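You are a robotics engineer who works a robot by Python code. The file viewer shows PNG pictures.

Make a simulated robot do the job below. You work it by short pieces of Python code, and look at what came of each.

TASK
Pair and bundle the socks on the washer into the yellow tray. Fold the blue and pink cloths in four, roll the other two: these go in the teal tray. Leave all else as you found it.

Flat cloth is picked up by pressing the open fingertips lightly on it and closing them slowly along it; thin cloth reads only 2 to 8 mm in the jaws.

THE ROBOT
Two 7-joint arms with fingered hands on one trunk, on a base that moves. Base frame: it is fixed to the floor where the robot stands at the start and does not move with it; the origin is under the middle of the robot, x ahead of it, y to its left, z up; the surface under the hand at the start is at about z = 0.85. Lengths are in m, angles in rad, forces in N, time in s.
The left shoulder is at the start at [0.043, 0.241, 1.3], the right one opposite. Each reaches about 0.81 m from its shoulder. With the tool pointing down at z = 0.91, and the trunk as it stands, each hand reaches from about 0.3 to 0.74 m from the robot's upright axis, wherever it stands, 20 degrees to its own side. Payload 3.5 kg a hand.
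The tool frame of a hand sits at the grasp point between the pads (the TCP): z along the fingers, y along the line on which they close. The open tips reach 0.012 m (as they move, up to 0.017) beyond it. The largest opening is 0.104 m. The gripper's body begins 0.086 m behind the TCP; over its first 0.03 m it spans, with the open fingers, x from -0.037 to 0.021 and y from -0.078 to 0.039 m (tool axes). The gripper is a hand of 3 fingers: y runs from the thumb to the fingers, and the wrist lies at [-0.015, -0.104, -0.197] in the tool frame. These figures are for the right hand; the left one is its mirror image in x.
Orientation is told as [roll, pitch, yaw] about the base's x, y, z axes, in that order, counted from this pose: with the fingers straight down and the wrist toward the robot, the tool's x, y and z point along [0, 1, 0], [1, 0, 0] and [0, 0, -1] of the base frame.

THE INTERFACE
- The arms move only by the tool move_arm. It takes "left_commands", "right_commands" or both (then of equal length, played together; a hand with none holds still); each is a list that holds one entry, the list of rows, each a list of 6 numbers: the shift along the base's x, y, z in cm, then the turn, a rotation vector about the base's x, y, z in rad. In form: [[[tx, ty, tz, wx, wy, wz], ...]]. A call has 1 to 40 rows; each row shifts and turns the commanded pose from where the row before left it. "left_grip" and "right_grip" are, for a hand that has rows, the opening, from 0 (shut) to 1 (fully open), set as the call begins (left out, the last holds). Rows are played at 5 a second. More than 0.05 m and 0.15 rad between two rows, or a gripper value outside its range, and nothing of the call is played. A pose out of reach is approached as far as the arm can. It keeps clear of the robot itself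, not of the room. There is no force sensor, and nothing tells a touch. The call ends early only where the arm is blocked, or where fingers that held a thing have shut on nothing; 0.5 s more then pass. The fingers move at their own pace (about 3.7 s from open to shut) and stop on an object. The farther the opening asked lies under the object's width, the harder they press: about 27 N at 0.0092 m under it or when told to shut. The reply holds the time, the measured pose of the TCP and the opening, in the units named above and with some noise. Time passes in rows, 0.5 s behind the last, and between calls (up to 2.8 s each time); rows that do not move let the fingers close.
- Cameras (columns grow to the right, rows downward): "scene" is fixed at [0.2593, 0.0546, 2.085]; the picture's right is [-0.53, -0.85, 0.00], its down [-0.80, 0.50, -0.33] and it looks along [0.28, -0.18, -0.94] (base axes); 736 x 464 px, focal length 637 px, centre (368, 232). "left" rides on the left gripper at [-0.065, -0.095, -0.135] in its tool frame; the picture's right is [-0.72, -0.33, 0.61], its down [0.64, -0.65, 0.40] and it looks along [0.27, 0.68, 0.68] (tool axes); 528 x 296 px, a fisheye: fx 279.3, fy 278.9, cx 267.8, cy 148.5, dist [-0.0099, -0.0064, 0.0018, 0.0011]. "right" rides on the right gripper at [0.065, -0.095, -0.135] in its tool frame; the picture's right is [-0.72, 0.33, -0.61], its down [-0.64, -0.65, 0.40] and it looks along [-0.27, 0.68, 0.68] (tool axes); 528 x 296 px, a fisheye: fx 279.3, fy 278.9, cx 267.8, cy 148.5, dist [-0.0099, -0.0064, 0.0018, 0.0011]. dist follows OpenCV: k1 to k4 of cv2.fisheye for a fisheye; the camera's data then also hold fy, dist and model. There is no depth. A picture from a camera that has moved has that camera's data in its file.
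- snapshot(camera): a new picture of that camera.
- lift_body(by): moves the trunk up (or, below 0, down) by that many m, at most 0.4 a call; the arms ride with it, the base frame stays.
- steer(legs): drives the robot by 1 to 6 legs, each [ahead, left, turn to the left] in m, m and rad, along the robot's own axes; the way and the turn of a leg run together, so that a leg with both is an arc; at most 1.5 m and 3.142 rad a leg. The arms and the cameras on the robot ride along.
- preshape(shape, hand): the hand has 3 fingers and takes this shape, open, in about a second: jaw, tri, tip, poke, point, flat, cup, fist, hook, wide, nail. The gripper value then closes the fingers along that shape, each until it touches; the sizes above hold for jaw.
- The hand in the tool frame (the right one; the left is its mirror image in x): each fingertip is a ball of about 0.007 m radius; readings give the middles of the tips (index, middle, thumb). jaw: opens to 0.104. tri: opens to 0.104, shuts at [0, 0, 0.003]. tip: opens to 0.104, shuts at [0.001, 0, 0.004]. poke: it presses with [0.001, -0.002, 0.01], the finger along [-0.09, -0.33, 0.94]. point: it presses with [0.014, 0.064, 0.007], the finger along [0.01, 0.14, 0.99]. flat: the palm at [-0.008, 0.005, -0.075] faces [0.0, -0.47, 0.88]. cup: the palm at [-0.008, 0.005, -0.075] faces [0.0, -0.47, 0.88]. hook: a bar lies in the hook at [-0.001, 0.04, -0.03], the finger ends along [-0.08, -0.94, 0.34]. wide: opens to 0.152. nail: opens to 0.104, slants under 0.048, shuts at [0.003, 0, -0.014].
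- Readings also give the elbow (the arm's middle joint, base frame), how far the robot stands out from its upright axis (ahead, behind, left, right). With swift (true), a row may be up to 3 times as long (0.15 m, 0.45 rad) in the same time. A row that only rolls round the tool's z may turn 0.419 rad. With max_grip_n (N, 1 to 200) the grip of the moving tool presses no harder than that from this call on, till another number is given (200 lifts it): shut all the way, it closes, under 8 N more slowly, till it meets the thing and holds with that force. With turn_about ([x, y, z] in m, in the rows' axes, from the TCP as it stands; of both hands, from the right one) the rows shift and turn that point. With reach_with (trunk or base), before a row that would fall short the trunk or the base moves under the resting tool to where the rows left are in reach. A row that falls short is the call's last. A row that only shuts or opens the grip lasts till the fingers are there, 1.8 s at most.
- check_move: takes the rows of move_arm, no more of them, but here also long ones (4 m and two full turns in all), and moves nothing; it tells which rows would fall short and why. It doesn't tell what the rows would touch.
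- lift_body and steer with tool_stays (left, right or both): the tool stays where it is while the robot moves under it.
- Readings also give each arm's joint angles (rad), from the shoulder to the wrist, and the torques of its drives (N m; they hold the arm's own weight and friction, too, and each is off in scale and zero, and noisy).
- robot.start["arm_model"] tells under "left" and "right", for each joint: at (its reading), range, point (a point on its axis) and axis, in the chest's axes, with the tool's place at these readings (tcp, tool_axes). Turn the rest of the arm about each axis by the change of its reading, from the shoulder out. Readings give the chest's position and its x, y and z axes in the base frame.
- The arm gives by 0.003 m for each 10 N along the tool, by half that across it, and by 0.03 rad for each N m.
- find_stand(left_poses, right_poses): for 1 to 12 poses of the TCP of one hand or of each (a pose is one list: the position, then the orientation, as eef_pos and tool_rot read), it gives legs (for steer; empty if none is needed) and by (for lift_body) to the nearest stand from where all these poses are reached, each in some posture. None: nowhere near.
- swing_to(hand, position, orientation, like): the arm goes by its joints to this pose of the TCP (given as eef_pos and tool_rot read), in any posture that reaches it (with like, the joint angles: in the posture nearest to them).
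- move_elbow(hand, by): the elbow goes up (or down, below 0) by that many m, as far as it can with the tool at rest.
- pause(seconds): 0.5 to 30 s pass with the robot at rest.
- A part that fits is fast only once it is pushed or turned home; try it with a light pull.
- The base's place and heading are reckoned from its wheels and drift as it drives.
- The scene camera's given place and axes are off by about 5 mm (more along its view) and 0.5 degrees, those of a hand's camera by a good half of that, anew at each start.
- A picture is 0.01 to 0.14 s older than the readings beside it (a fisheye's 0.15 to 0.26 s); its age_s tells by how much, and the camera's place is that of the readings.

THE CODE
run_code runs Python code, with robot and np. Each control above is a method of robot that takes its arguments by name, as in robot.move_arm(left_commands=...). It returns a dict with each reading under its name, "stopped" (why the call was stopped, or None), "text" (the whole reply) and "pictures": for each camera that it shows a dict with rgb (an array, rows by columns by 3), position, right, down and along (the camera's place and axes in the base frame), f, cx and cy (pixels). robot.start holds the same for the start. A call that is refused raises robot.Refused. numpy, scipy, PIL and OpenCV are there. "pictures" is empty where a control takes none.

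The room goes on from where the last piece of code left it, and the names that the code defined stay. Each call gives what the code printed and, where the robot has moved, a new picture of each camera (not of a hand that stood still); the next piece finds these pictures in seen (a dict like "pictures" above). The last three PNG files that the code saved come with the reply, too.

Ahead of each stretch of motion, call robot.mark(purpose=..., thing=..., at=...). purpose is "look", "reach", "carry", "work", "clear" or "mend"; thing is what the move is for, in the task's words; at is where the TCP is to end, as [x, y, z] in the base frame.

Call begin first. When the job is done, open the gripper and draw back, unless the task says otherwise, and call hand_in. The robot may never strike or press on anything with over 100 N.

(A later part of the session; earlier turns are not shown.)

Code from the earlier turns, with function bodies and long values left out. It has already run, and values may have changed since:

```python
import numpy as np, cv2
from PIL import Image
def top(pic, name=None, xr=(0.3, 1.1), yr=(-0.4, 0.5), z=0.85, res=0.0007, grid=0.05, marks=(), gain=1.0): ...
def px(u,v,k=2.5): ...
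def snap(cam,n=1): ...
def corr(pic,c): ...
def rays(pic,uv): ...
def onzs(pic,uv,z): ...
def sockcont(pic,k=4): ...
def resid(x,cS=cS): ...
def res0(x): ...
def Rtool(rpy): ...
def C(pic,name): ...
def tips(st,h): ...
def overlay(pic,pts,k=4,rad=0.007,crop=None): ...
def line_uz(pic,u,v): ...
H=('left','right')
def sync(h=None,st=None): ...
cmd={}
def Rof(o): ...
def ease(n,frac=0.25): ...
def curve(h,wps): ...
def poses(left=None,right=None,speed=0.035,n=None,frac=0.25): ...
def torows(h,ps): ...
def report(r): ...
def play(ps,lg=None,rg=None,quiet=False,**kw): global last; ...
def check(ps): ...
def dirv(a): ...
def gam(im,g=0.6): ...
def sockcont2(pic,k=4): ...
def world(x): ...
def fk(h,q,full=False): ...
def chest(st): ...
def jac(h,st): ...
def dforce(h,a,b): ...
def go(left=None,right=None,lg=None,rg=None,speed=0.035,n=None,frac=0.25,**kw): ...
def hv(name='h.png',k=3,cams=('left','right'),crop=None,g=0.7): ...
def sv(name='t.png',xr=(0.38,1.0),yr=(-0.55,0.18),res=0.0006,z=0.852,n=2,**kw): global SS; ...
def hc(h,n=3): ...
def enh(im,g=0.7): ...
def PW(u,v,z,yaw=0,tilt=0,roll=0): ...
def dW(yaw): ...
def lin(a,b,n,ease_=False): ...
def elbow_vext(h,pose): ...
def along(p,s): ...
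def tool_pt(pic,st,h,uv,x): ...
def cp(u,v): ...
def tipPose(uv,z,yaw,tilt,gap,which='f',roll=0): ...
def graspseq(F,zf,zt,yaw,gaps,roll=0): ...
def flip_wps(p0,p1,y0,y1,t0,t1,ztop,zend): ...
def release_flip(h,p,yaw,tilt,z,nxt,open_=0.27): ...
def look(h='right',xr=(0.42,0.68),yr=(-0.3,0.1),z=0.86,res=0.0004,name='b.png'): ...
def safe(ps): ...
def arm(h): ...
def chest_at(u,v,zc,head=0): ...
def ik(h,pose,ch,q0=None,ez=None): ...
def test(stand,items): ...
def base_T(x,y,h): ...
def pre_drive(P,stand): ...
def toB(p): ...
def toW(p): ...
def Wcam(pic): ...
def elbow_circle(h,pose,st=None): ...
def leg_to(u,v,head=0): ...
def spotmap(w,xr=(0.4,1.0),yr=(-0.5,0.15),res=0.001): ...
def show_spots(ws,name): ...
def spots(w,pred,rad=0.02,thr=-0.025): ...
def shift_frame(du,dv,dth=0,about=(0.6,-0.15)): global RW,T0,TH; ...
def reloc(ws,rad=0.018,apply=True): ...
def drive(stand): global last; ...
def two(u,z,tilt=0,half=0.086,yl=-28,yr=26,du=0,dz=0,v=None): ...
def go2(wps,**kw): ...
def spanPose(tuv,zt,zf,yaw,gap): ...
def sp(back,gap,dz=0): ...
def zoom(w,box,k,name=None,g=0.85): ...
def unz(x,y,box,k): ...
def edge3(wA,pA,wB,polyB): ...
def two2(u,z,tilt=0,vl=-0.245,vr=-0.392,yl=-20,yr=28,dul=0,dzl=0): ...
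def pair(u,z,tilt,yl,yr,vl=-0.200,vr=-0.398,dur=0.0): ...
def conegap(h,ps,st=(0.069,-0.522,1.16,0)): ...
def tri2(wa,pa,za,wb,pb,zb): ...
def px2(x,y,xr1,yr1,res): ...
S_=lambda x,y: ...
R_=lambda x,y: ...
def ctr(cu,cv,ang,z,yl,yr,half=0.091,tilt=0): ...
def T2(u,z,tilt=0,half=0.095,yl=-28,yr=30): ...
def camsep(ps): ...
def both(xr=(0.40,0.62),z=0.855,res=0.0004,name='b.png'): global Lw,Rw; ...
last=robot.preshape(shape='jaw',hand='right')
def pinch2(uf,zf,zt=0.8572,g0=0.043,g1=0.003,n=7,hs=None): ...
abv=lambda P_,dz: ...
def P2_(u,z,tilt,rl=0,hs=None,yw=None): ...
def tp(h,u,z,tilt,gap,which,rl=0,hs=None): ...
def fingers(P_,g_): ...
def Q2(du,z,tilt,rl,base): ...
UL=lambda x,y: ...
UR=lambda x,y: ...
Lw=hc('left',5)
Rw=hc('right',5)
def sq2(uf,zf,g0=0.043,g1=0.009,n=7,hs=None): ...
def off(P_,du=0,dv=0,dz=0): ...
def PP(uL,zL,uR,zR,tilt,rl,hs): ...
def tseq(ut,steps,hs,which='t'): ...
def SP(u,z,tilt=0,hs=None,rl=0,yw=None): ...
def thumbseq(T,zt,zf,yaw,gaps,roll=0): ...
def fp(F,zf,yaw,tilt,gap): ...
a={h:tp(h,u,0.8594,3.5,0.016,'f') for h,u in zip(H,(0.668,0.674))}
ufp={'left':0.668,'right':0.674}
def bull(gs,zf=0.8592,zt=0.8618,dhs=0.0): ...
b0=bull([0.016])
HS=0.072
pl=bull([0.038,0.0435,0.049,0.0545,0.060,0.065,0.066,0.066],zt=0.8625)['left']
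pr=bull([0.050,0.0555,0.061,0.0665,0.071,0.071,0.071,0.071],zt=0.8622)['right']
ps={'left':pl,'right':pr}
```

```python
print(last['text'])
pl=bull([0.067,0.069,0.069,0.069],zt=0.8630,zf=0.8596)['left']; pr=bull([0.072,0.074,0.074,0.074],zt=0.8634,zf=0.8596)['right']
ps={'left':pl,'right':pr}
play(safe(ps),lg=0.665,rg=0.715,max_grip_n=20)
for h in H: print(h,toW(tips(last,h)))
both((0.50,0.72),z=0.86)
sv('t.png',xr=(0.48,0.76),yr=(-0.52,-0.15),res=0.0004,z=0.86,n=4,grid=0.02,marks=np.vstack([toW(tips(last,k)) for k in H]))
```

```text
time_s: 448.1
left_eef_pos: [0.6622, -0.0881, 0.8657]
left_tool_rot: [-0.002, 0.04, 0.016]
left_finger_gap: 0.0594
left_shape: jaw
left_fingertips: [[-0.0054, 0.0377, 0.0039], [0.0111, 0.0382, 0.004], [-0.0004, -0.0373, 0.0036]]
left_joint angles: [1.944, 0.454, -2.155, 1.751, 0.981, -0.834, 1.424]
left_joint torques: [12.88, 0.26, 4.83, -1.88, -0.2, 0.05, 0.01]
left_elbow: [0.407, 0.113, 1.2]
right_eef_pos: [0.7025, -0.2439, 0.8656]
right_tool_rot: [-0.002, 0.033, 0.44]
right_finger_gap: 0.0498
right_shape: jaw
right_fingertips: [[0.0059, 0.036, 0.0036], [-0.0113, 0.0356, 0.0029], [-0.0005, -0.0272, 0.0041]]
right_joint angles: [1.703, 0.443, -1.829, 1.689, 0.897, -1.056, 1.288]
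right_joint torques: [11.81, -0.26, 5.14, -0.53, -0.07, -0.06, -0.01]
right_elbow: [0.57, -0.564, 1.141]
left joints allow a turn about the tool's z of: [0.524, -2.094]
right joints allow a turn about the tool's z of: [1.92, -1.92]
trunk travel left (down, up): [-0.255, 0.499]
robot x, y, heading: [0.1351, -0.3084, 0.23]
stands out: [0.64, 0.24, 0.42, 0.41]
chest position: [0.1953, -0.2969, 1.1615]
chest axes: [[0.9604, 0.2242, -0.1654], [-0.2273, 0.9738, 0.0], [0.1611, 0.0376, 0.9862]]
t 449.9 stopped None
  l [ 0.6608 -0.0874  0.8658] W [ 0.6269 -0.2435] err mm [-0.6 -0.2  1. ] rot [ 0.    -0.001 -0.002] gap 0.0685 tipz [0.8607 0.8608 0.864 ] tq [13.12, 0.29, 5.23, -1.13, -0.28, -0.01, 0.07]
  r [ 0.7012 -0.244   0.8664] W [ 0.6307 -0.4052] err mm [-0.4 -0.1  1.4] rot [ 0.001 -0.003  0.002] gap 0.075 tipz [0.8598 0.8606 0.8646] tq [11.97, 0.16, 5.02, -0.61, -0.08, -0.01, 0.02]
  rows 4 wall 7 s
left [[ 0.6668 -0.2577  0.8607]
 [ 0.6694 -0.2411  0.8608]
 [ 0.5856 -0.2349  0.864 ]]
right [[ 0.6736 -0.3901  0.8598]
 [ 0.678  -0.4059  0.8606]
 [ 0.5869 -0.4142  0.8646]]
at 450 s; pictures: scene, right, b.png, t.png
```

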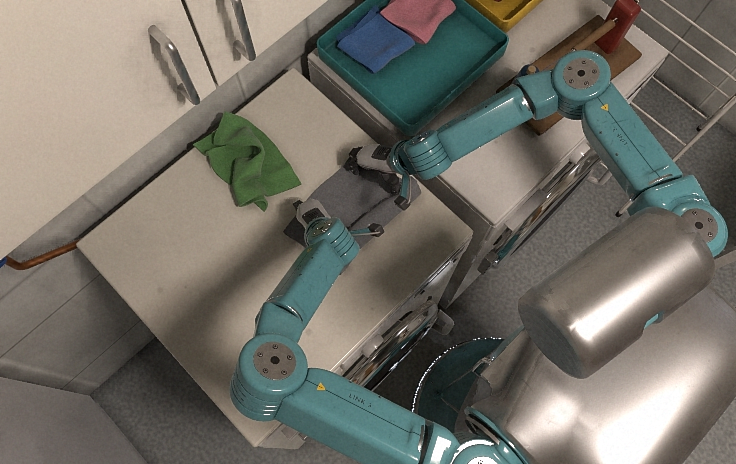

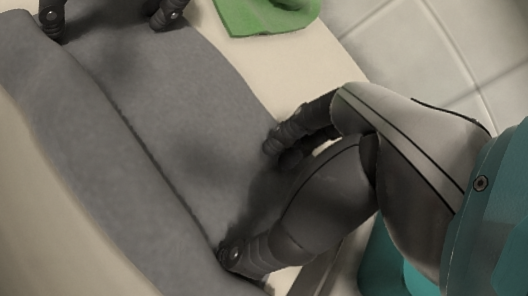

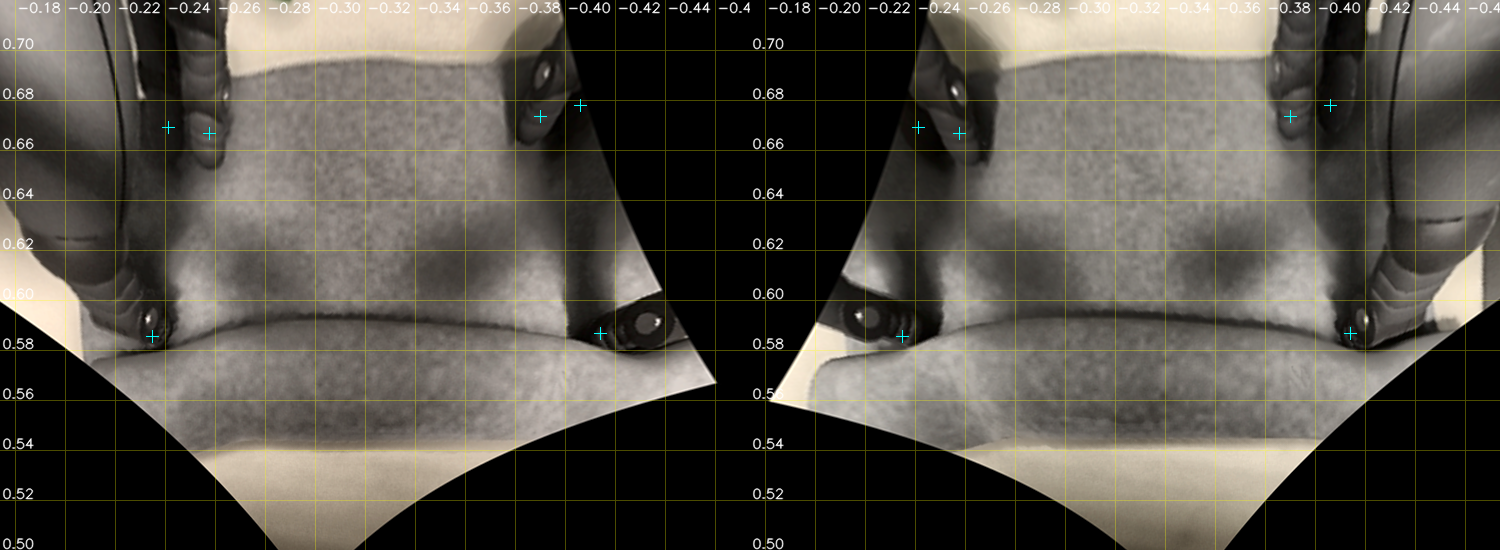

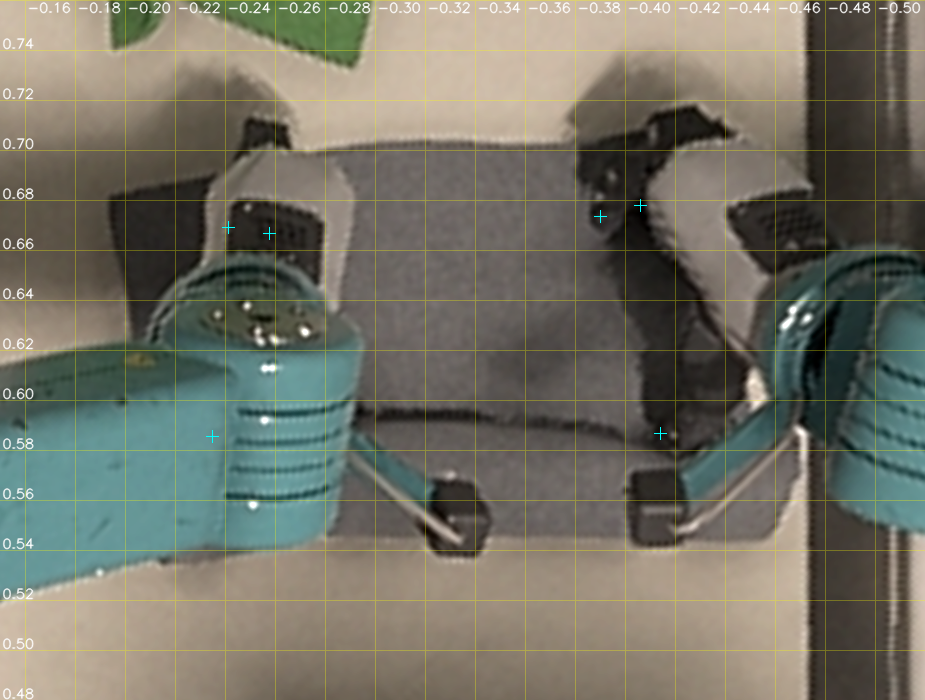

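```python
vc=-0.325; HS=0.068
sq=sq2((0.582,0.580),(0.8652,0.8655),g0=0.043,g1=0.009,n=7)
robot.mark(purpose='reach',thing='grey cloth',at=list(map(float,sq['right'][0][0])))
ps=poses(*[[off(cmd[h],0.003,0,0.024),abv(sq[h][0],0.036)] for h in H],n=7); print(camsep(ps))
play(safe(ps))
for h in H: print(h,toW(tips(last,h)))
both((0.50,0.72),z=0.865); hv('h.png',k=2)
sv('t.png',xr=(0.48,0.76),yr=(-0.52,-0.15),res=0.0004,z=0.865,n=4,grid=0.02,marks=np.vstack([toW(tips(last,k)) for k in H]))
```

```text
0.06795384102005422
t 452.0 stopped None
  l [ 0.5912 -0.112   0.901 ] W [ 0.5535 -0.2516] err mm [-0.2 -0.7  0.3] rot [-0.002 -0.    -0.001] gap 0.0703 tipz [0.9036 0.9028 0.8919] tq [11.64, 0.04, 5.78, -0.38, -0.71, -0.2, 0.05]
  r [ 0.6224 -0.2565  0.9009] W [ 0.5512 -0.3995] err mm [-0.6 -0.6  0.1] rot [0.003 0.    0.   ] gap 0.0732 tipz [0.9033 0.9036 0.8908] tq [11.75, -0.36, 5.88, -0.26, -0.56, -0.02, -0.03]
  rows 7 wall 5 s
left [[ 0.5937 -0.2658  0.9036]
 [ 0.5974 -0.2496  0.9028]
 [ 0.5123 -0.2433  0.8919]]
right [[ 0.5931 -0.3844  0.9033]
 [ 0.5974 -0.4007  0.9036]
 [ 0.5083 -0.4081  0.8908]]
at 452 s; pictures: scene, right, left, b.png, h.png, t.png
```

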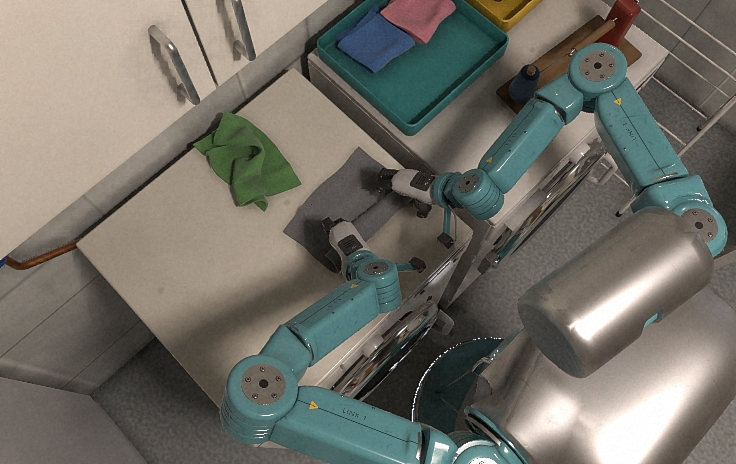

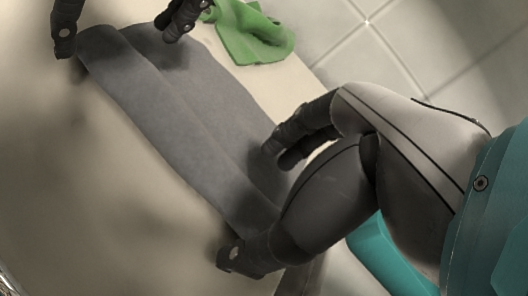

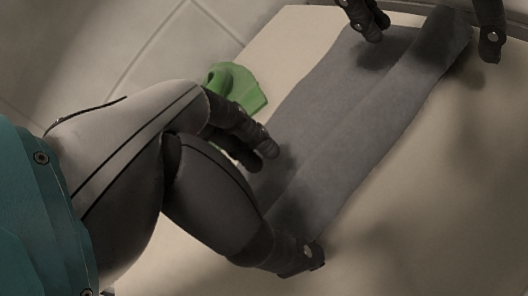

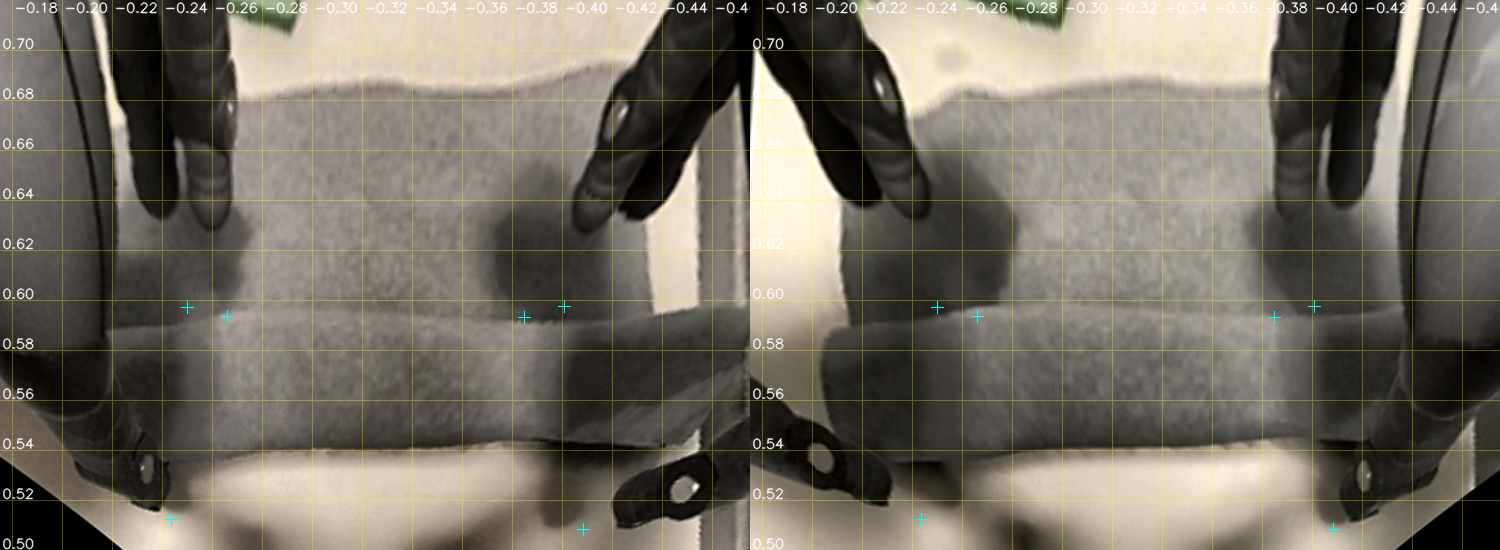

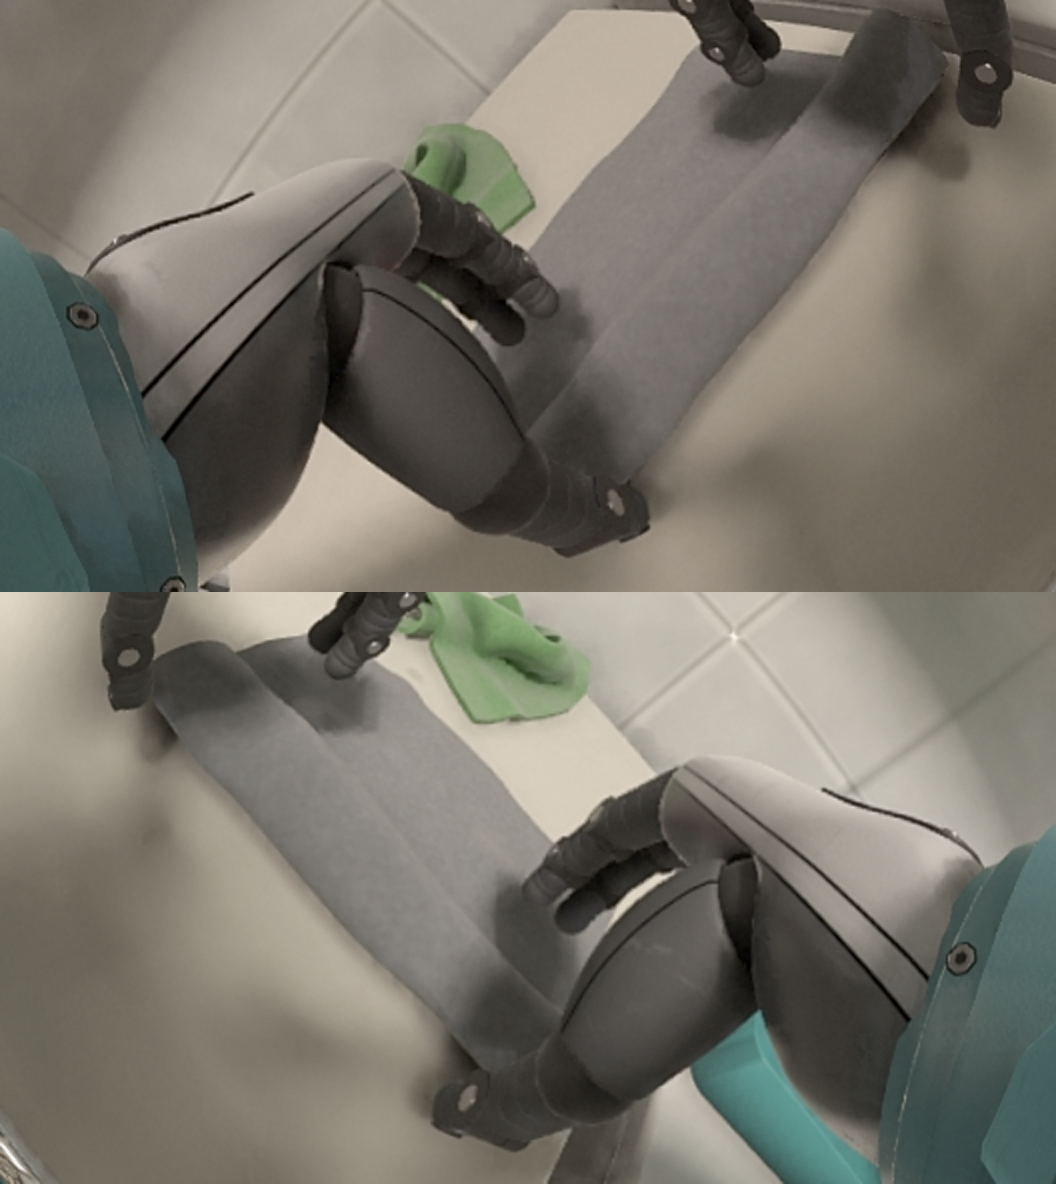

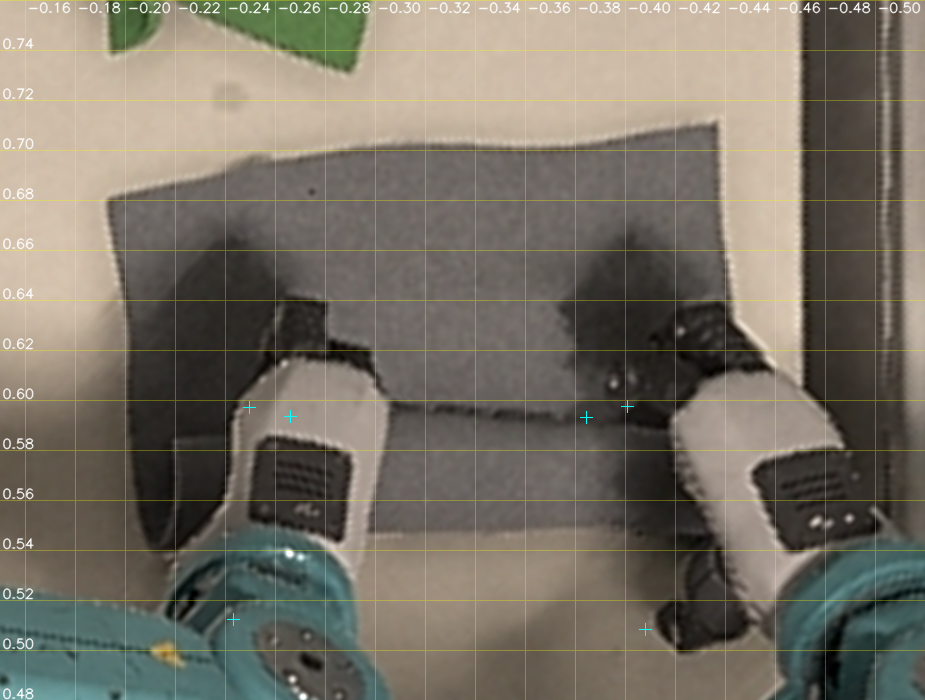

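```python
vc=-0.335; HS=0.068
sq=sq2((0.584,0.582),(0.8652,0.8655),g0=0.046,g1=0.009,n=8)
ps=poses(*[[abv(sq[h][0],0.028),sq[h][0]] for h in H],n=6); print(camsep(ps))
play(safe(ps),lg=0.44,rg=0.44)
for h in H: print(h,toW(tips(last,h)))
both((0.50,0.68),z=0.865); hv('h.png',k=2)
```

```text
0.068101770037458
t 453.6 stopped None
  l [ 0.5936 -0.1215  0.8661] W [ 0.5537 -0.2614] err mm [-0.6 -0.9  1.4] rot [ 0.    -0.004 -0.   ] gap 0.0449 tipz [0.8668 0.8673 0.859 ] tq [11.54, 0.21, 4.79, 0.11, -0.21, -0.07, -0.01]
  r [ 0.6259 -0.2657  0.8665] W [ 0.5525 -0.4092] err mm [0.  0.1 1.7] rot [ 0.001 -0.002 -0.   ] gap 0.044 tipz [0.8656 0.8665 0.8592] tq [9.86, 0.27, 4.35, 0.35, -0.02, -0.03, -0.04]
  rows 6 wall 5 s
left [[ 0.5813 -0.2735  0.8668]
 [ 0.5849 -0.2567  0.8673]
 [ 0.5243 -0.2548  0.859 ]]
right [[ 0.5799 -0.3973  0.8656]
 [ 0.5836 -0.4138  0.8665]
 [ 0.5251 -0.415   0.8592]]
at 454 s; pictures: scene, right, left, b.png, h.png
```

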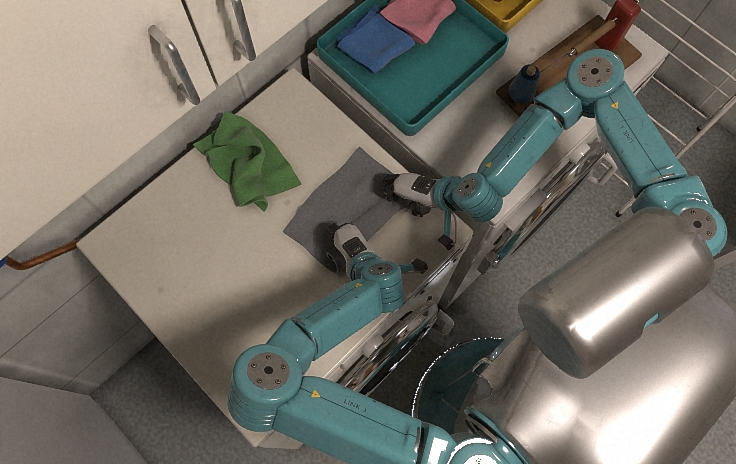

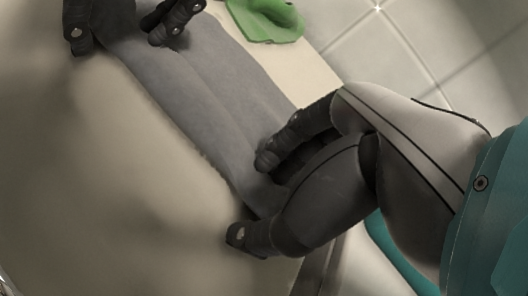

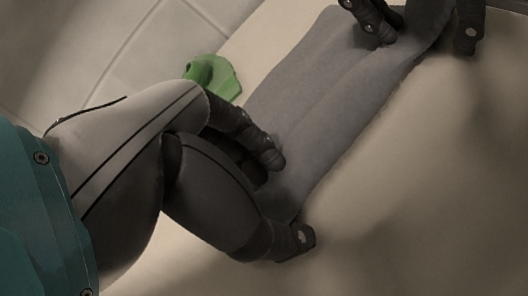

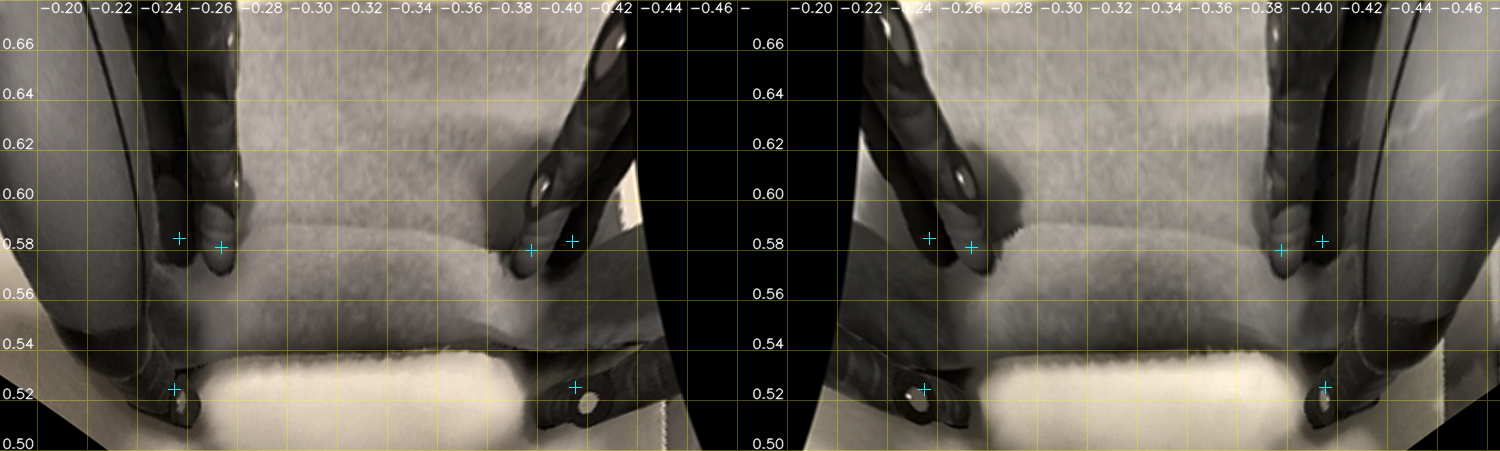

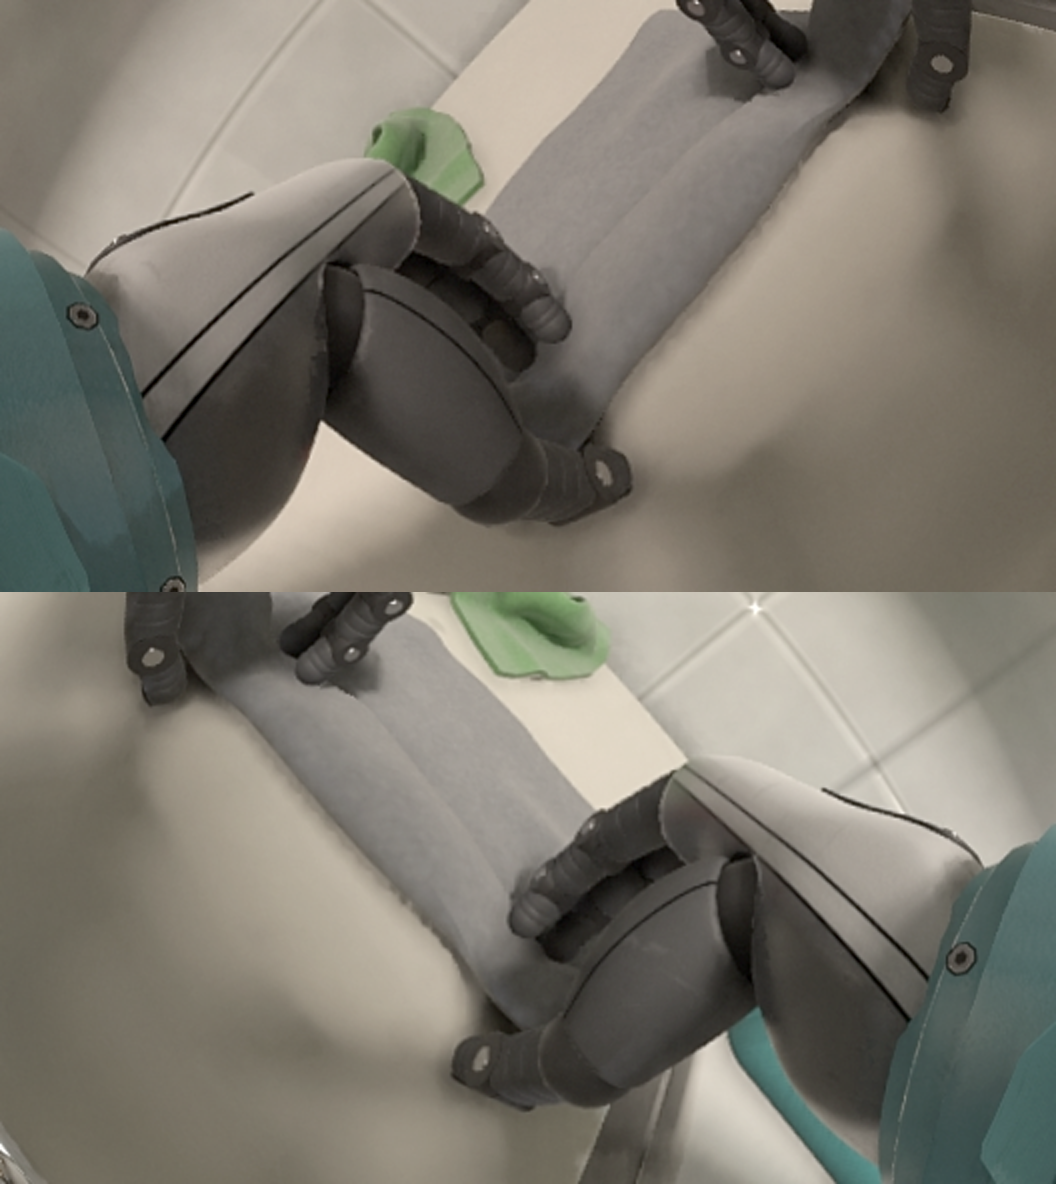

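```python
robot.mark(purpose='work',thing='grey cloth',at=list(map(float,sq['right'][-1][0])))
ps={h:sq[h]+[sq[h][-1]] for h in H}; print(camsep(ps))
play(safe(ps),lg=0,rg=0,max_grip_n=10)
for h in H: print(h,toW(tips(last,h)),last[h+'_fingertips'])
both((0.50,0.68),z=0.87,name='t.png')
vc=-0.331
wp=[PP(0.574,0.880,0.572,0.880,10,4,0.072),PP(0.583,0.887,0.582,0.887,25,9,0.074),PP(0.596,0.885,0.595,0.885,38,11,0.075)]
ps=poses([w[0] for w in wp],[w[1] for w in wp],n=9); print(camsep(ps),len(ps['left']))
assert camsep(ps)>0.04
play(safe(ps))
for h in H: print(h,toW(tips(last,h)),last[h+'_fingertips'])
both((0.52,0.72),z=0.875); hv('h.png',k=2)
```

```text
0.06737816113539273
t 457.7 stopped None
  l [ 0.611  -0.1215  0.8671] W [ 0.5707 -0.2654] err mm [-1.3 -1.2  2.6] rot [ 0.002 -0.003 -0.003] gap 0.0032 tipz [0.8646 0.8679 0.8604] tq [9.71, 0.39, 3.46, -0.37, -0.01, -0.26, -0.03]
  r [ 0.6411 -0.258   0.8677] W [ 0.569  -0.4052] err mm [-1.3  0.   2.9] rot [ 0.004 -0.001 -0.001] gap 0.0003 tipz [0.8652 0.8673 0.8617] tq [8.65, 0.55, 3.95, 0.19, -0.07, -0.34, 0.0]
  rows 9 wall 29 s
left [[ 0.5763 -0.2731  0.8646]
 [ 0.582  -0.2568  0.8679]
 [ 0.5614 -0.2642  0.8604]] [[-0.0064, 0.0058, 0.0048], [0.0108, 0.009, 0.0025], [-0.0008, -0.0111, 0.003]]
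right [[ 0.5767 -0.3985  0.8652]
 [ 0.5821 -0.4136  0.8673]
 [ 0.5613 -0.4049  0.8617]] [[0.0049, 0.0074, 0.0055], [-0.011, 0.0102, 0.0042], [0.0018, -0.0092, 0.003]]
0.06540763248835124 9
t 459.8 stopped None
  l [ 0.6328 -0.1081  0.8859] W [ 0.5949 -0.2573] err mm [-0.7 -1.5  0.9] rot [-0.     0.002 -0.   ] gap 0.0027 tipz [0.8805 0.879  0.89  ] tq [15.28, 1.23, 4.91, -2.02, -0.22, -0.22, -0.14]
  r [ 0.6662 -0.2532  0.8854] W [ 0.5946 -0.4062] err mm [-0.4 -0.3  0.4] rot [ 0.006  0.005 -0.004] gap 0.0 tipz [0.8782 0.8757 0.8896] tq [14.58, 0.58, 5.06, -1.46, -0.15, -0.4, -0.12]
  rows 9 wall 15 s
left [[ 0.5962 -0.2645  0.8805]
 [ 0.5995 -0.2478  0.879 ]
 [ 0.5845 -0.2554  0.89  ]] [[-0.0062, 0.0055, 0.0038], [0.0108, 0.0062, 0.0019], [0.0003, -0.0109, 0.0033]]
right [[ 0.5955 -0.3985  0.8782]
 [ 0.5977 -0.4153  0.8757]
 [ 0.5834 -0.407   0.8896]] [[0.0063, 0.0064, 0.0055], [-0.0108, 0.0069, 0.0049], [0.0008, -0.0113, 0.0038]]
at 460 s; pictures: scene, right, left, t.png, b.png, h.png
```

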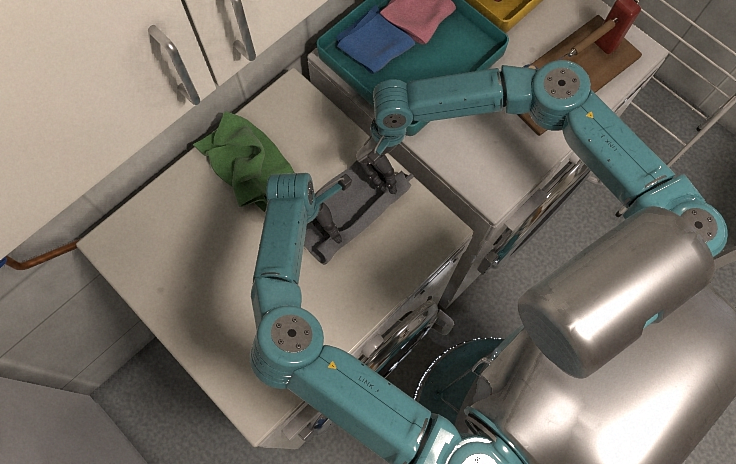

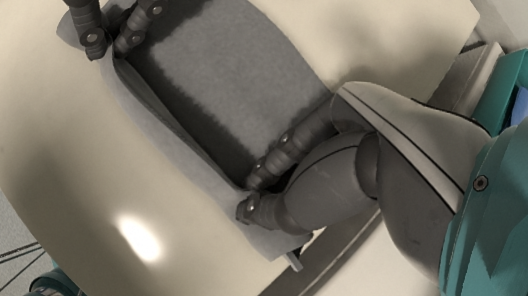

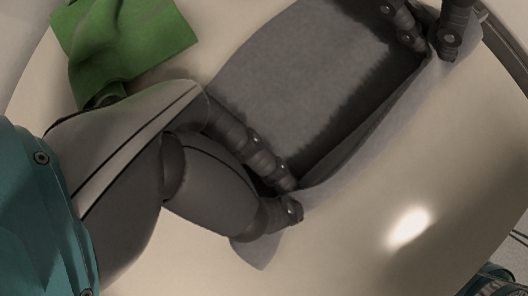

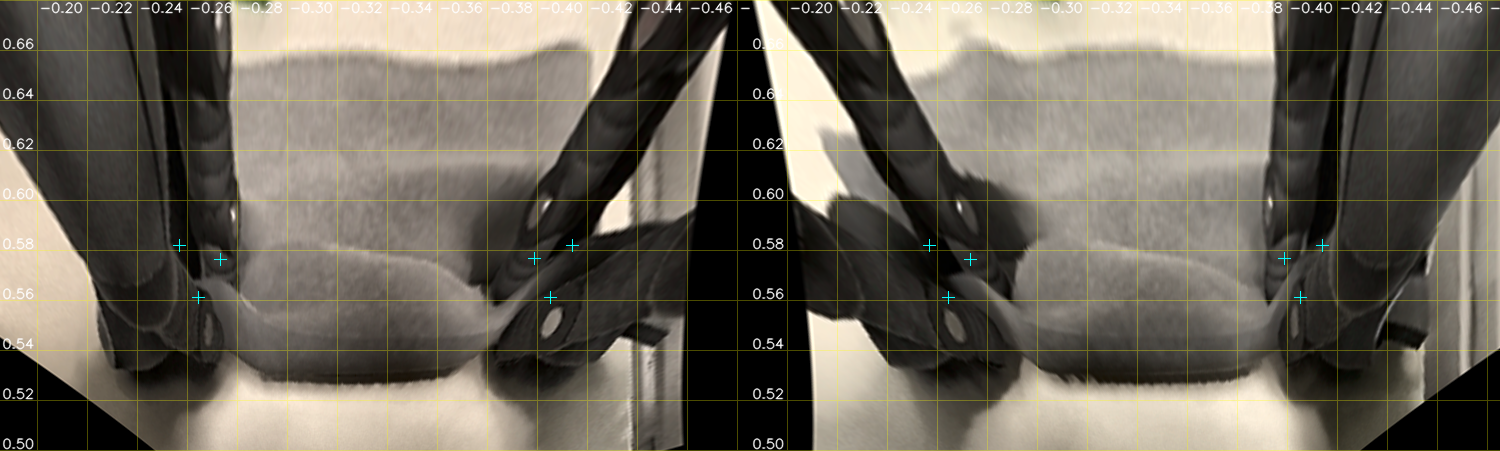

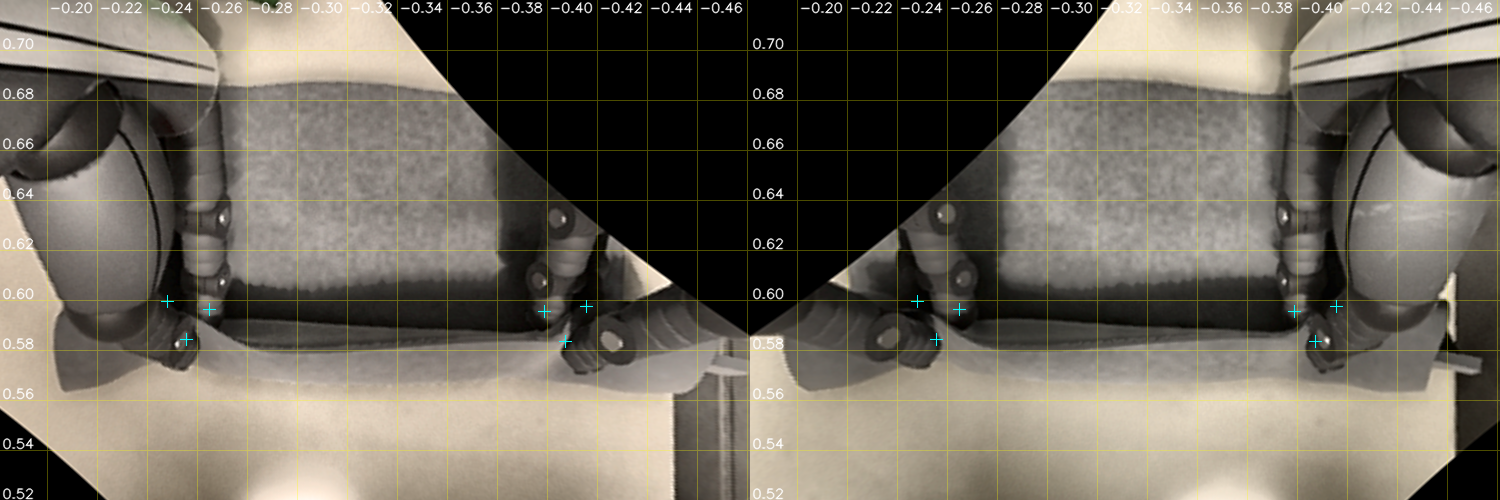

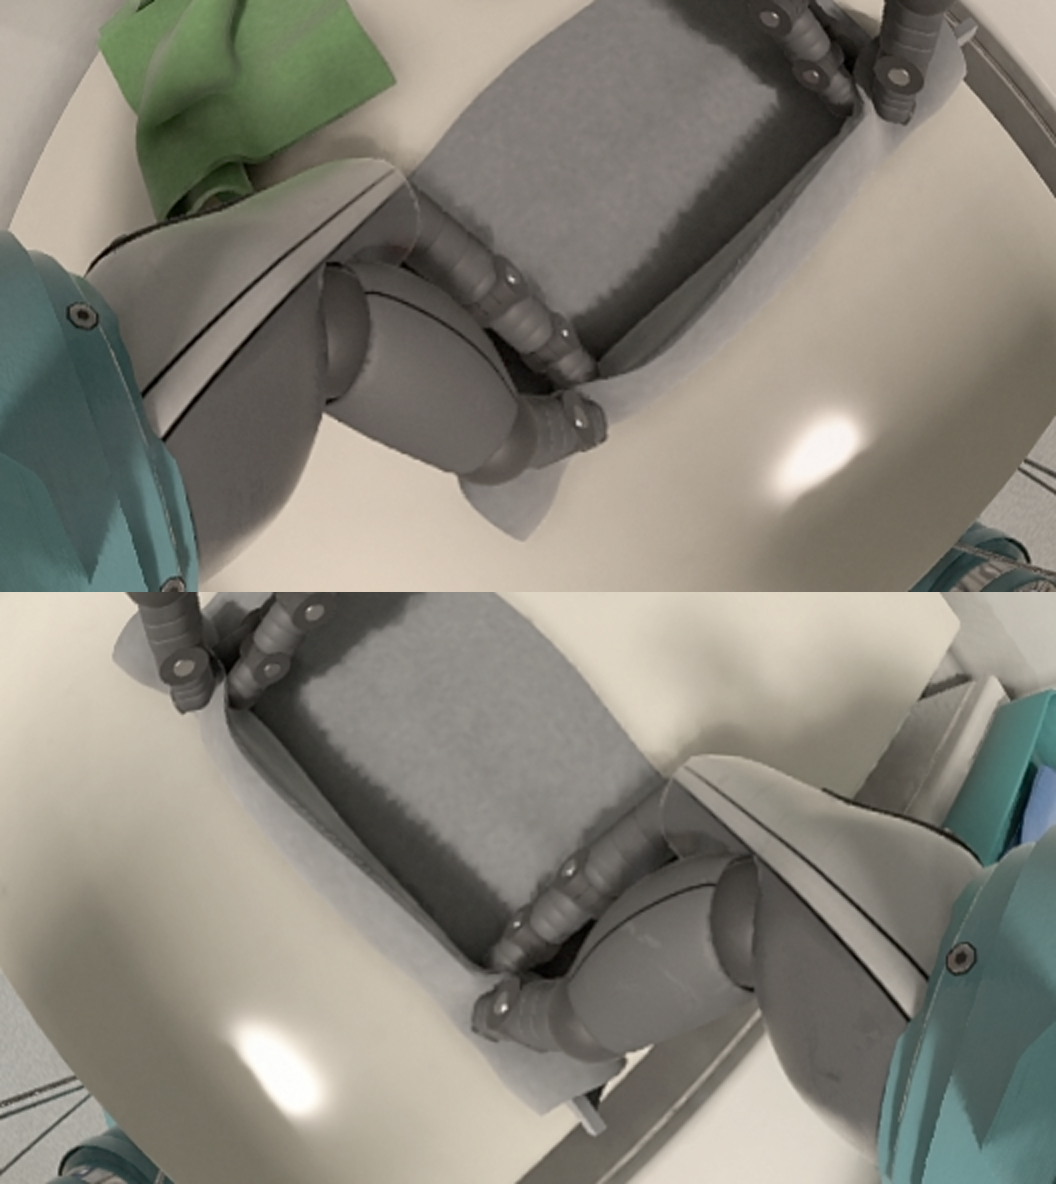

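```python
wp=[PP(0.605,0.881,0.604,0.881,41,10,0.0745),PP(0.609,0.8745,0.608,0.8745,40,8,0.0735)]
ps=poses([w[0] for w in wp],[w[1] for w in wp],n=4); print(camsep(ps),len(ps['left']))
play(safe(ps))
ut={h:toW(tips(last,h))[2][0] for h in H}; print(ut,{h:toW(tips(last,h)) for h in H})
both((0.52,0.72),z=0.875,name='t.png')
steps=[(0.0,0.878,33,0.006,7),(0.0,0.877,25,0.011,6),(0.0,0.8755,17,0.016,5),(0.0,0.8745,10,0.021,4),(0.0,0.8735,5,0.027,3),(0.0,0.873,1,0.032,2),(0.0,0.873,-2,0.038,1),(0.0,0.873,-5,0.043,0)]
ps=tseq(ut,steps,0.073)
for h in H: print([fingers(p,s[3]).round(3).tolist() for p,s in zip(ps[h],steps)])
print(camsep(ps))
play(safe(ps),lg=0.415,rg=0.415,max_grip_n=20)
for h in H: print(h,toW(tips(last,h)))
both((0.52,0.72),z=0.87); hv('h.png',k=2)
```

```text
0.04995474500679093 4
t 461.1 stopped None
  l [ 0.6461 -0.106   0.875 ] W [ 0.6084 -0.2583] err mm [-0.4 -0.9  0.5] rot [ 0.001 -0.002 -0.003] gap 0.0028 tipz [0.8692 0.8684 0.8794] tq [15.57, 1.06, 4.3, -1.8, -0.29, -0.14, -0.06]
  r [ 0.6789 -0.249   0.8755] W [ 0.6079 -0.405 ] err mm [ 0.  -0.5  1. ] rot [ 0.     0.002 -0.004] gap 0.0 tipz [0.8679 0.8662 0.88  ] tq [14.12, 0.4, 4.09, -1.34, -0.27, -0.14, -0.13]
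  rows 4 wall 8 s
{'left': np.float64(0.5980896898361309), 'right': np.float64(0.5968633179619323)} {'left': array([[ 0.6093, -0.2653,  0.8692],
       [ 0.6131, -0.2486,  0.8684],
       [ 0.5981, -0.2562,  0.8794]]), 'right': array([[ 0.6084, -0.3977,  0.8679],
       [ 0.6111, -0.4145,  0.8662],
       [ 0.5969, -0.4059,  0.88  ]])}
[[0.614, -0.261, 0.867], [0.62, -0.263, 0.866], [0.626, -0.264, 0.867], [0.632, -0.265, 0.868], [0.638, -0.266, 0.87], [0.643, -0.268, 0.872], [0.649, -0.269, 0.875], [0.654, -0.27, 0.878]]
[[0.613, -0.401, 0.867], [0.619, -0.399, 0.866], [0.625, -0.398, 0.867], [0.631, -0.397, 0.868], [0.637, -0.396, 0.87], [0.642, -0.394, 0.872], [0.648, -0.393, 0.875], [0.652, -0.392, 0.878]]
0.04953992816514705
t 463.2 stopped None
  l [ 0.6633 -0.1082  0.8793] W [ 0.6246 -0.2643] err mm [-0.8 -0.7  0.3] rot [-0.005  0.    -0.001] gap 0.0428 tipz [0.8777 0.878  0.8741] tq [13.74, -0.43, 6.2, -1.26, -0.49, -0.06, 0.01]
  r [ 0.6936 -0.2392  0.8789] W [ 0.6244 -0.3988] err mm [ 0.2 -0.6 -0.1] rot [-0.001  0.001 -0.   ] gap 0.0433 tipz [0.8774 0.8775 0.8731] tq [12.75, -0.13, 6.18, -0.72, -0.42, -0.03, -0.02]
  rows 8 wall 11 s
left [[ 0.6524 -0.2758  0.8777]
 [ 0.6556 -0.26    0.878 ]
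 [ 0.5952 -0.258   0.8741]]
right [[ 0.6514 -0.387   0.8774]
 [ 0.654  -0.4033  0.8775]
 [ 0.5945 -0.405   0.8731]]
at 463 s; pictures: scene, right, left, t.png, b.png, h.png
```

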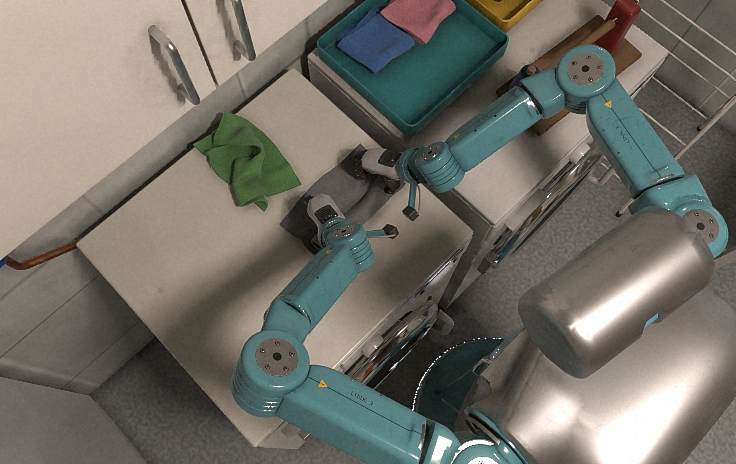

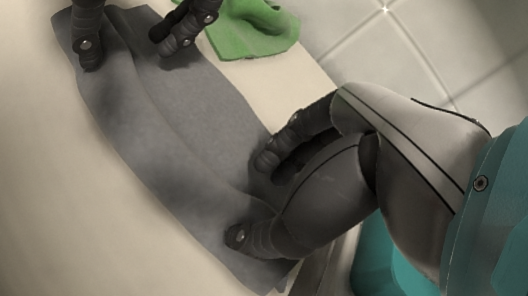

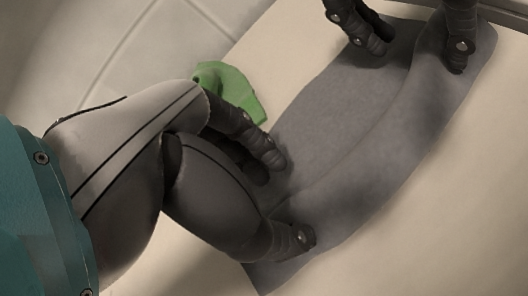

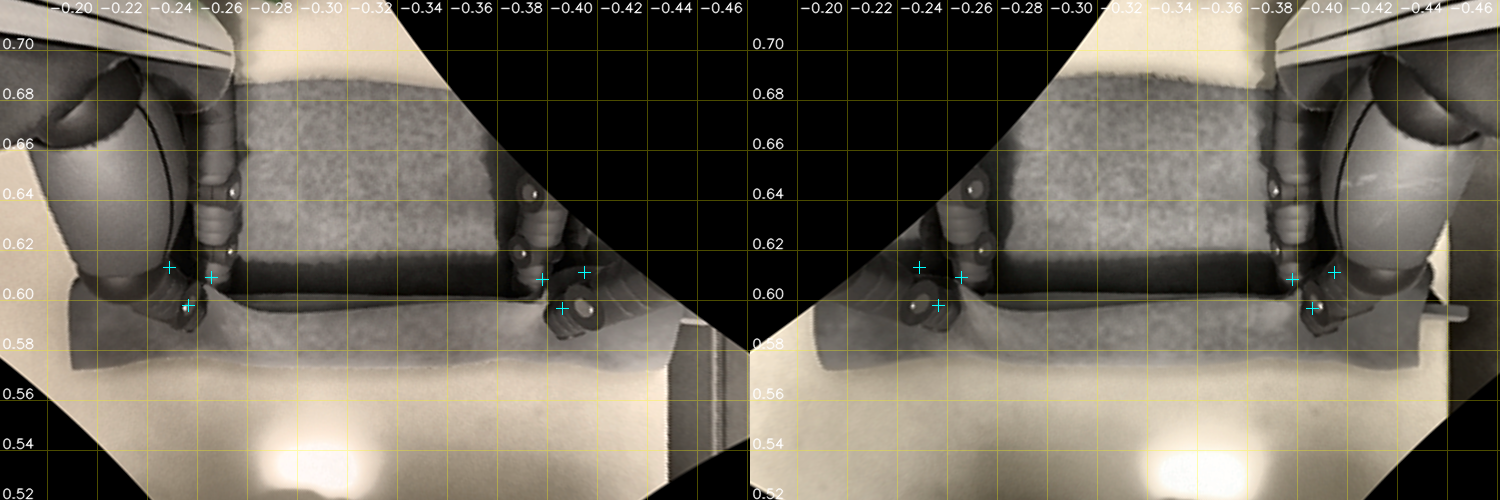

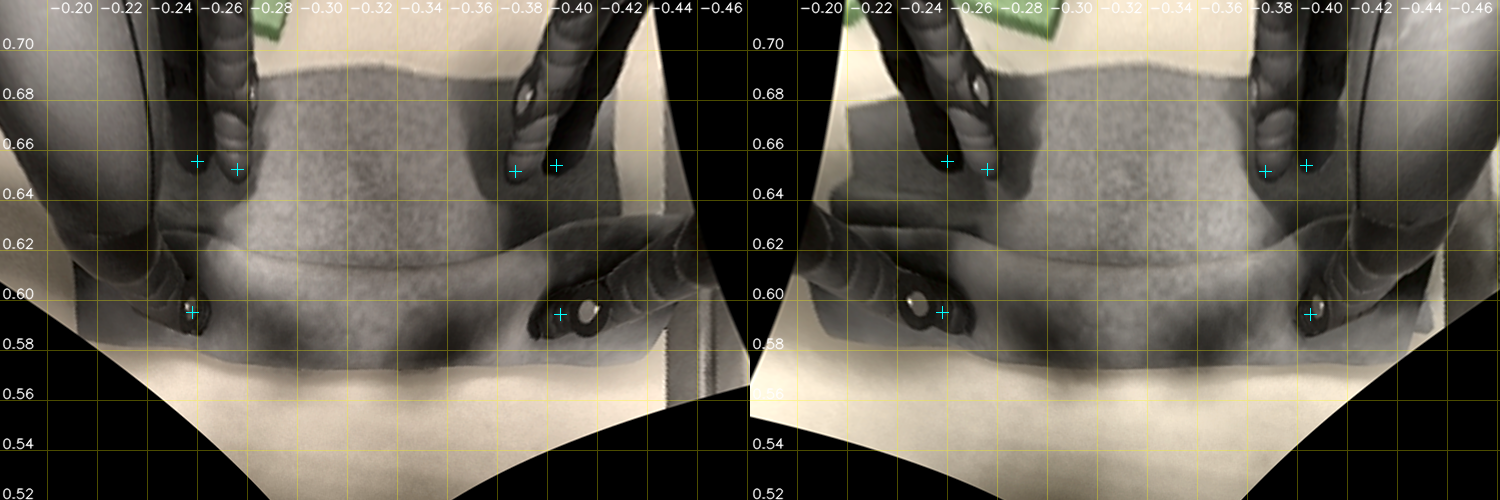

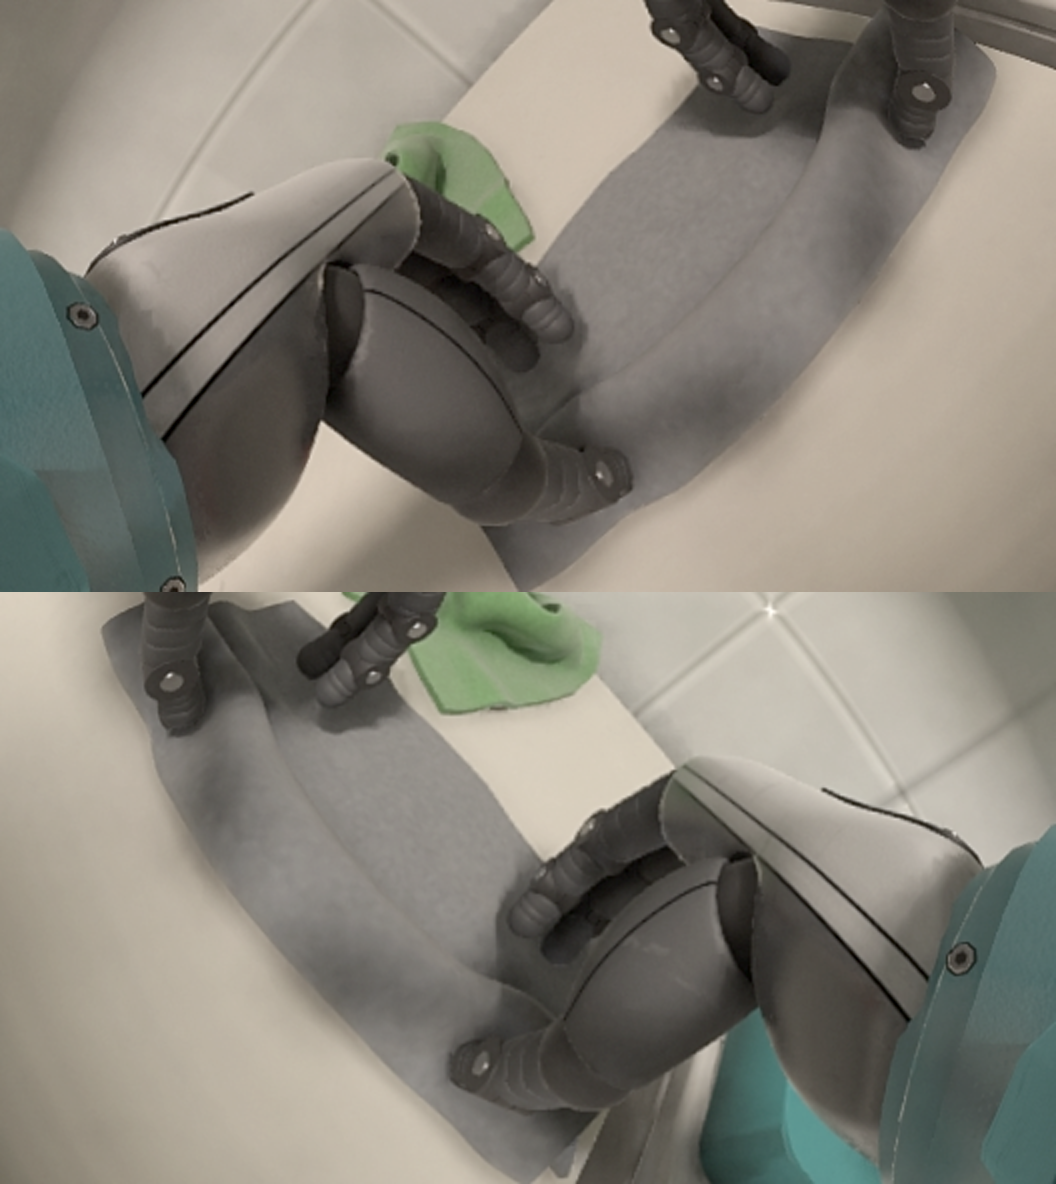

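```python
a=zoom(Rw,(40,0,220,130),6,g=0.5); b=zoom(Lw,(350,0,510,130),6,g=0.5)
Image.fromarray(np.hstack([a,b])).save('h.png')
sv('t.png',xr=(0.52,0.76),yr=(-0.52,-0.15),res=0.0004,z=0.865,n=5,grid=0.02,marks=np.vstack([toW(tips(last,k)) for k in H]))
```

```text
at 463 s; pictures: t.png
```

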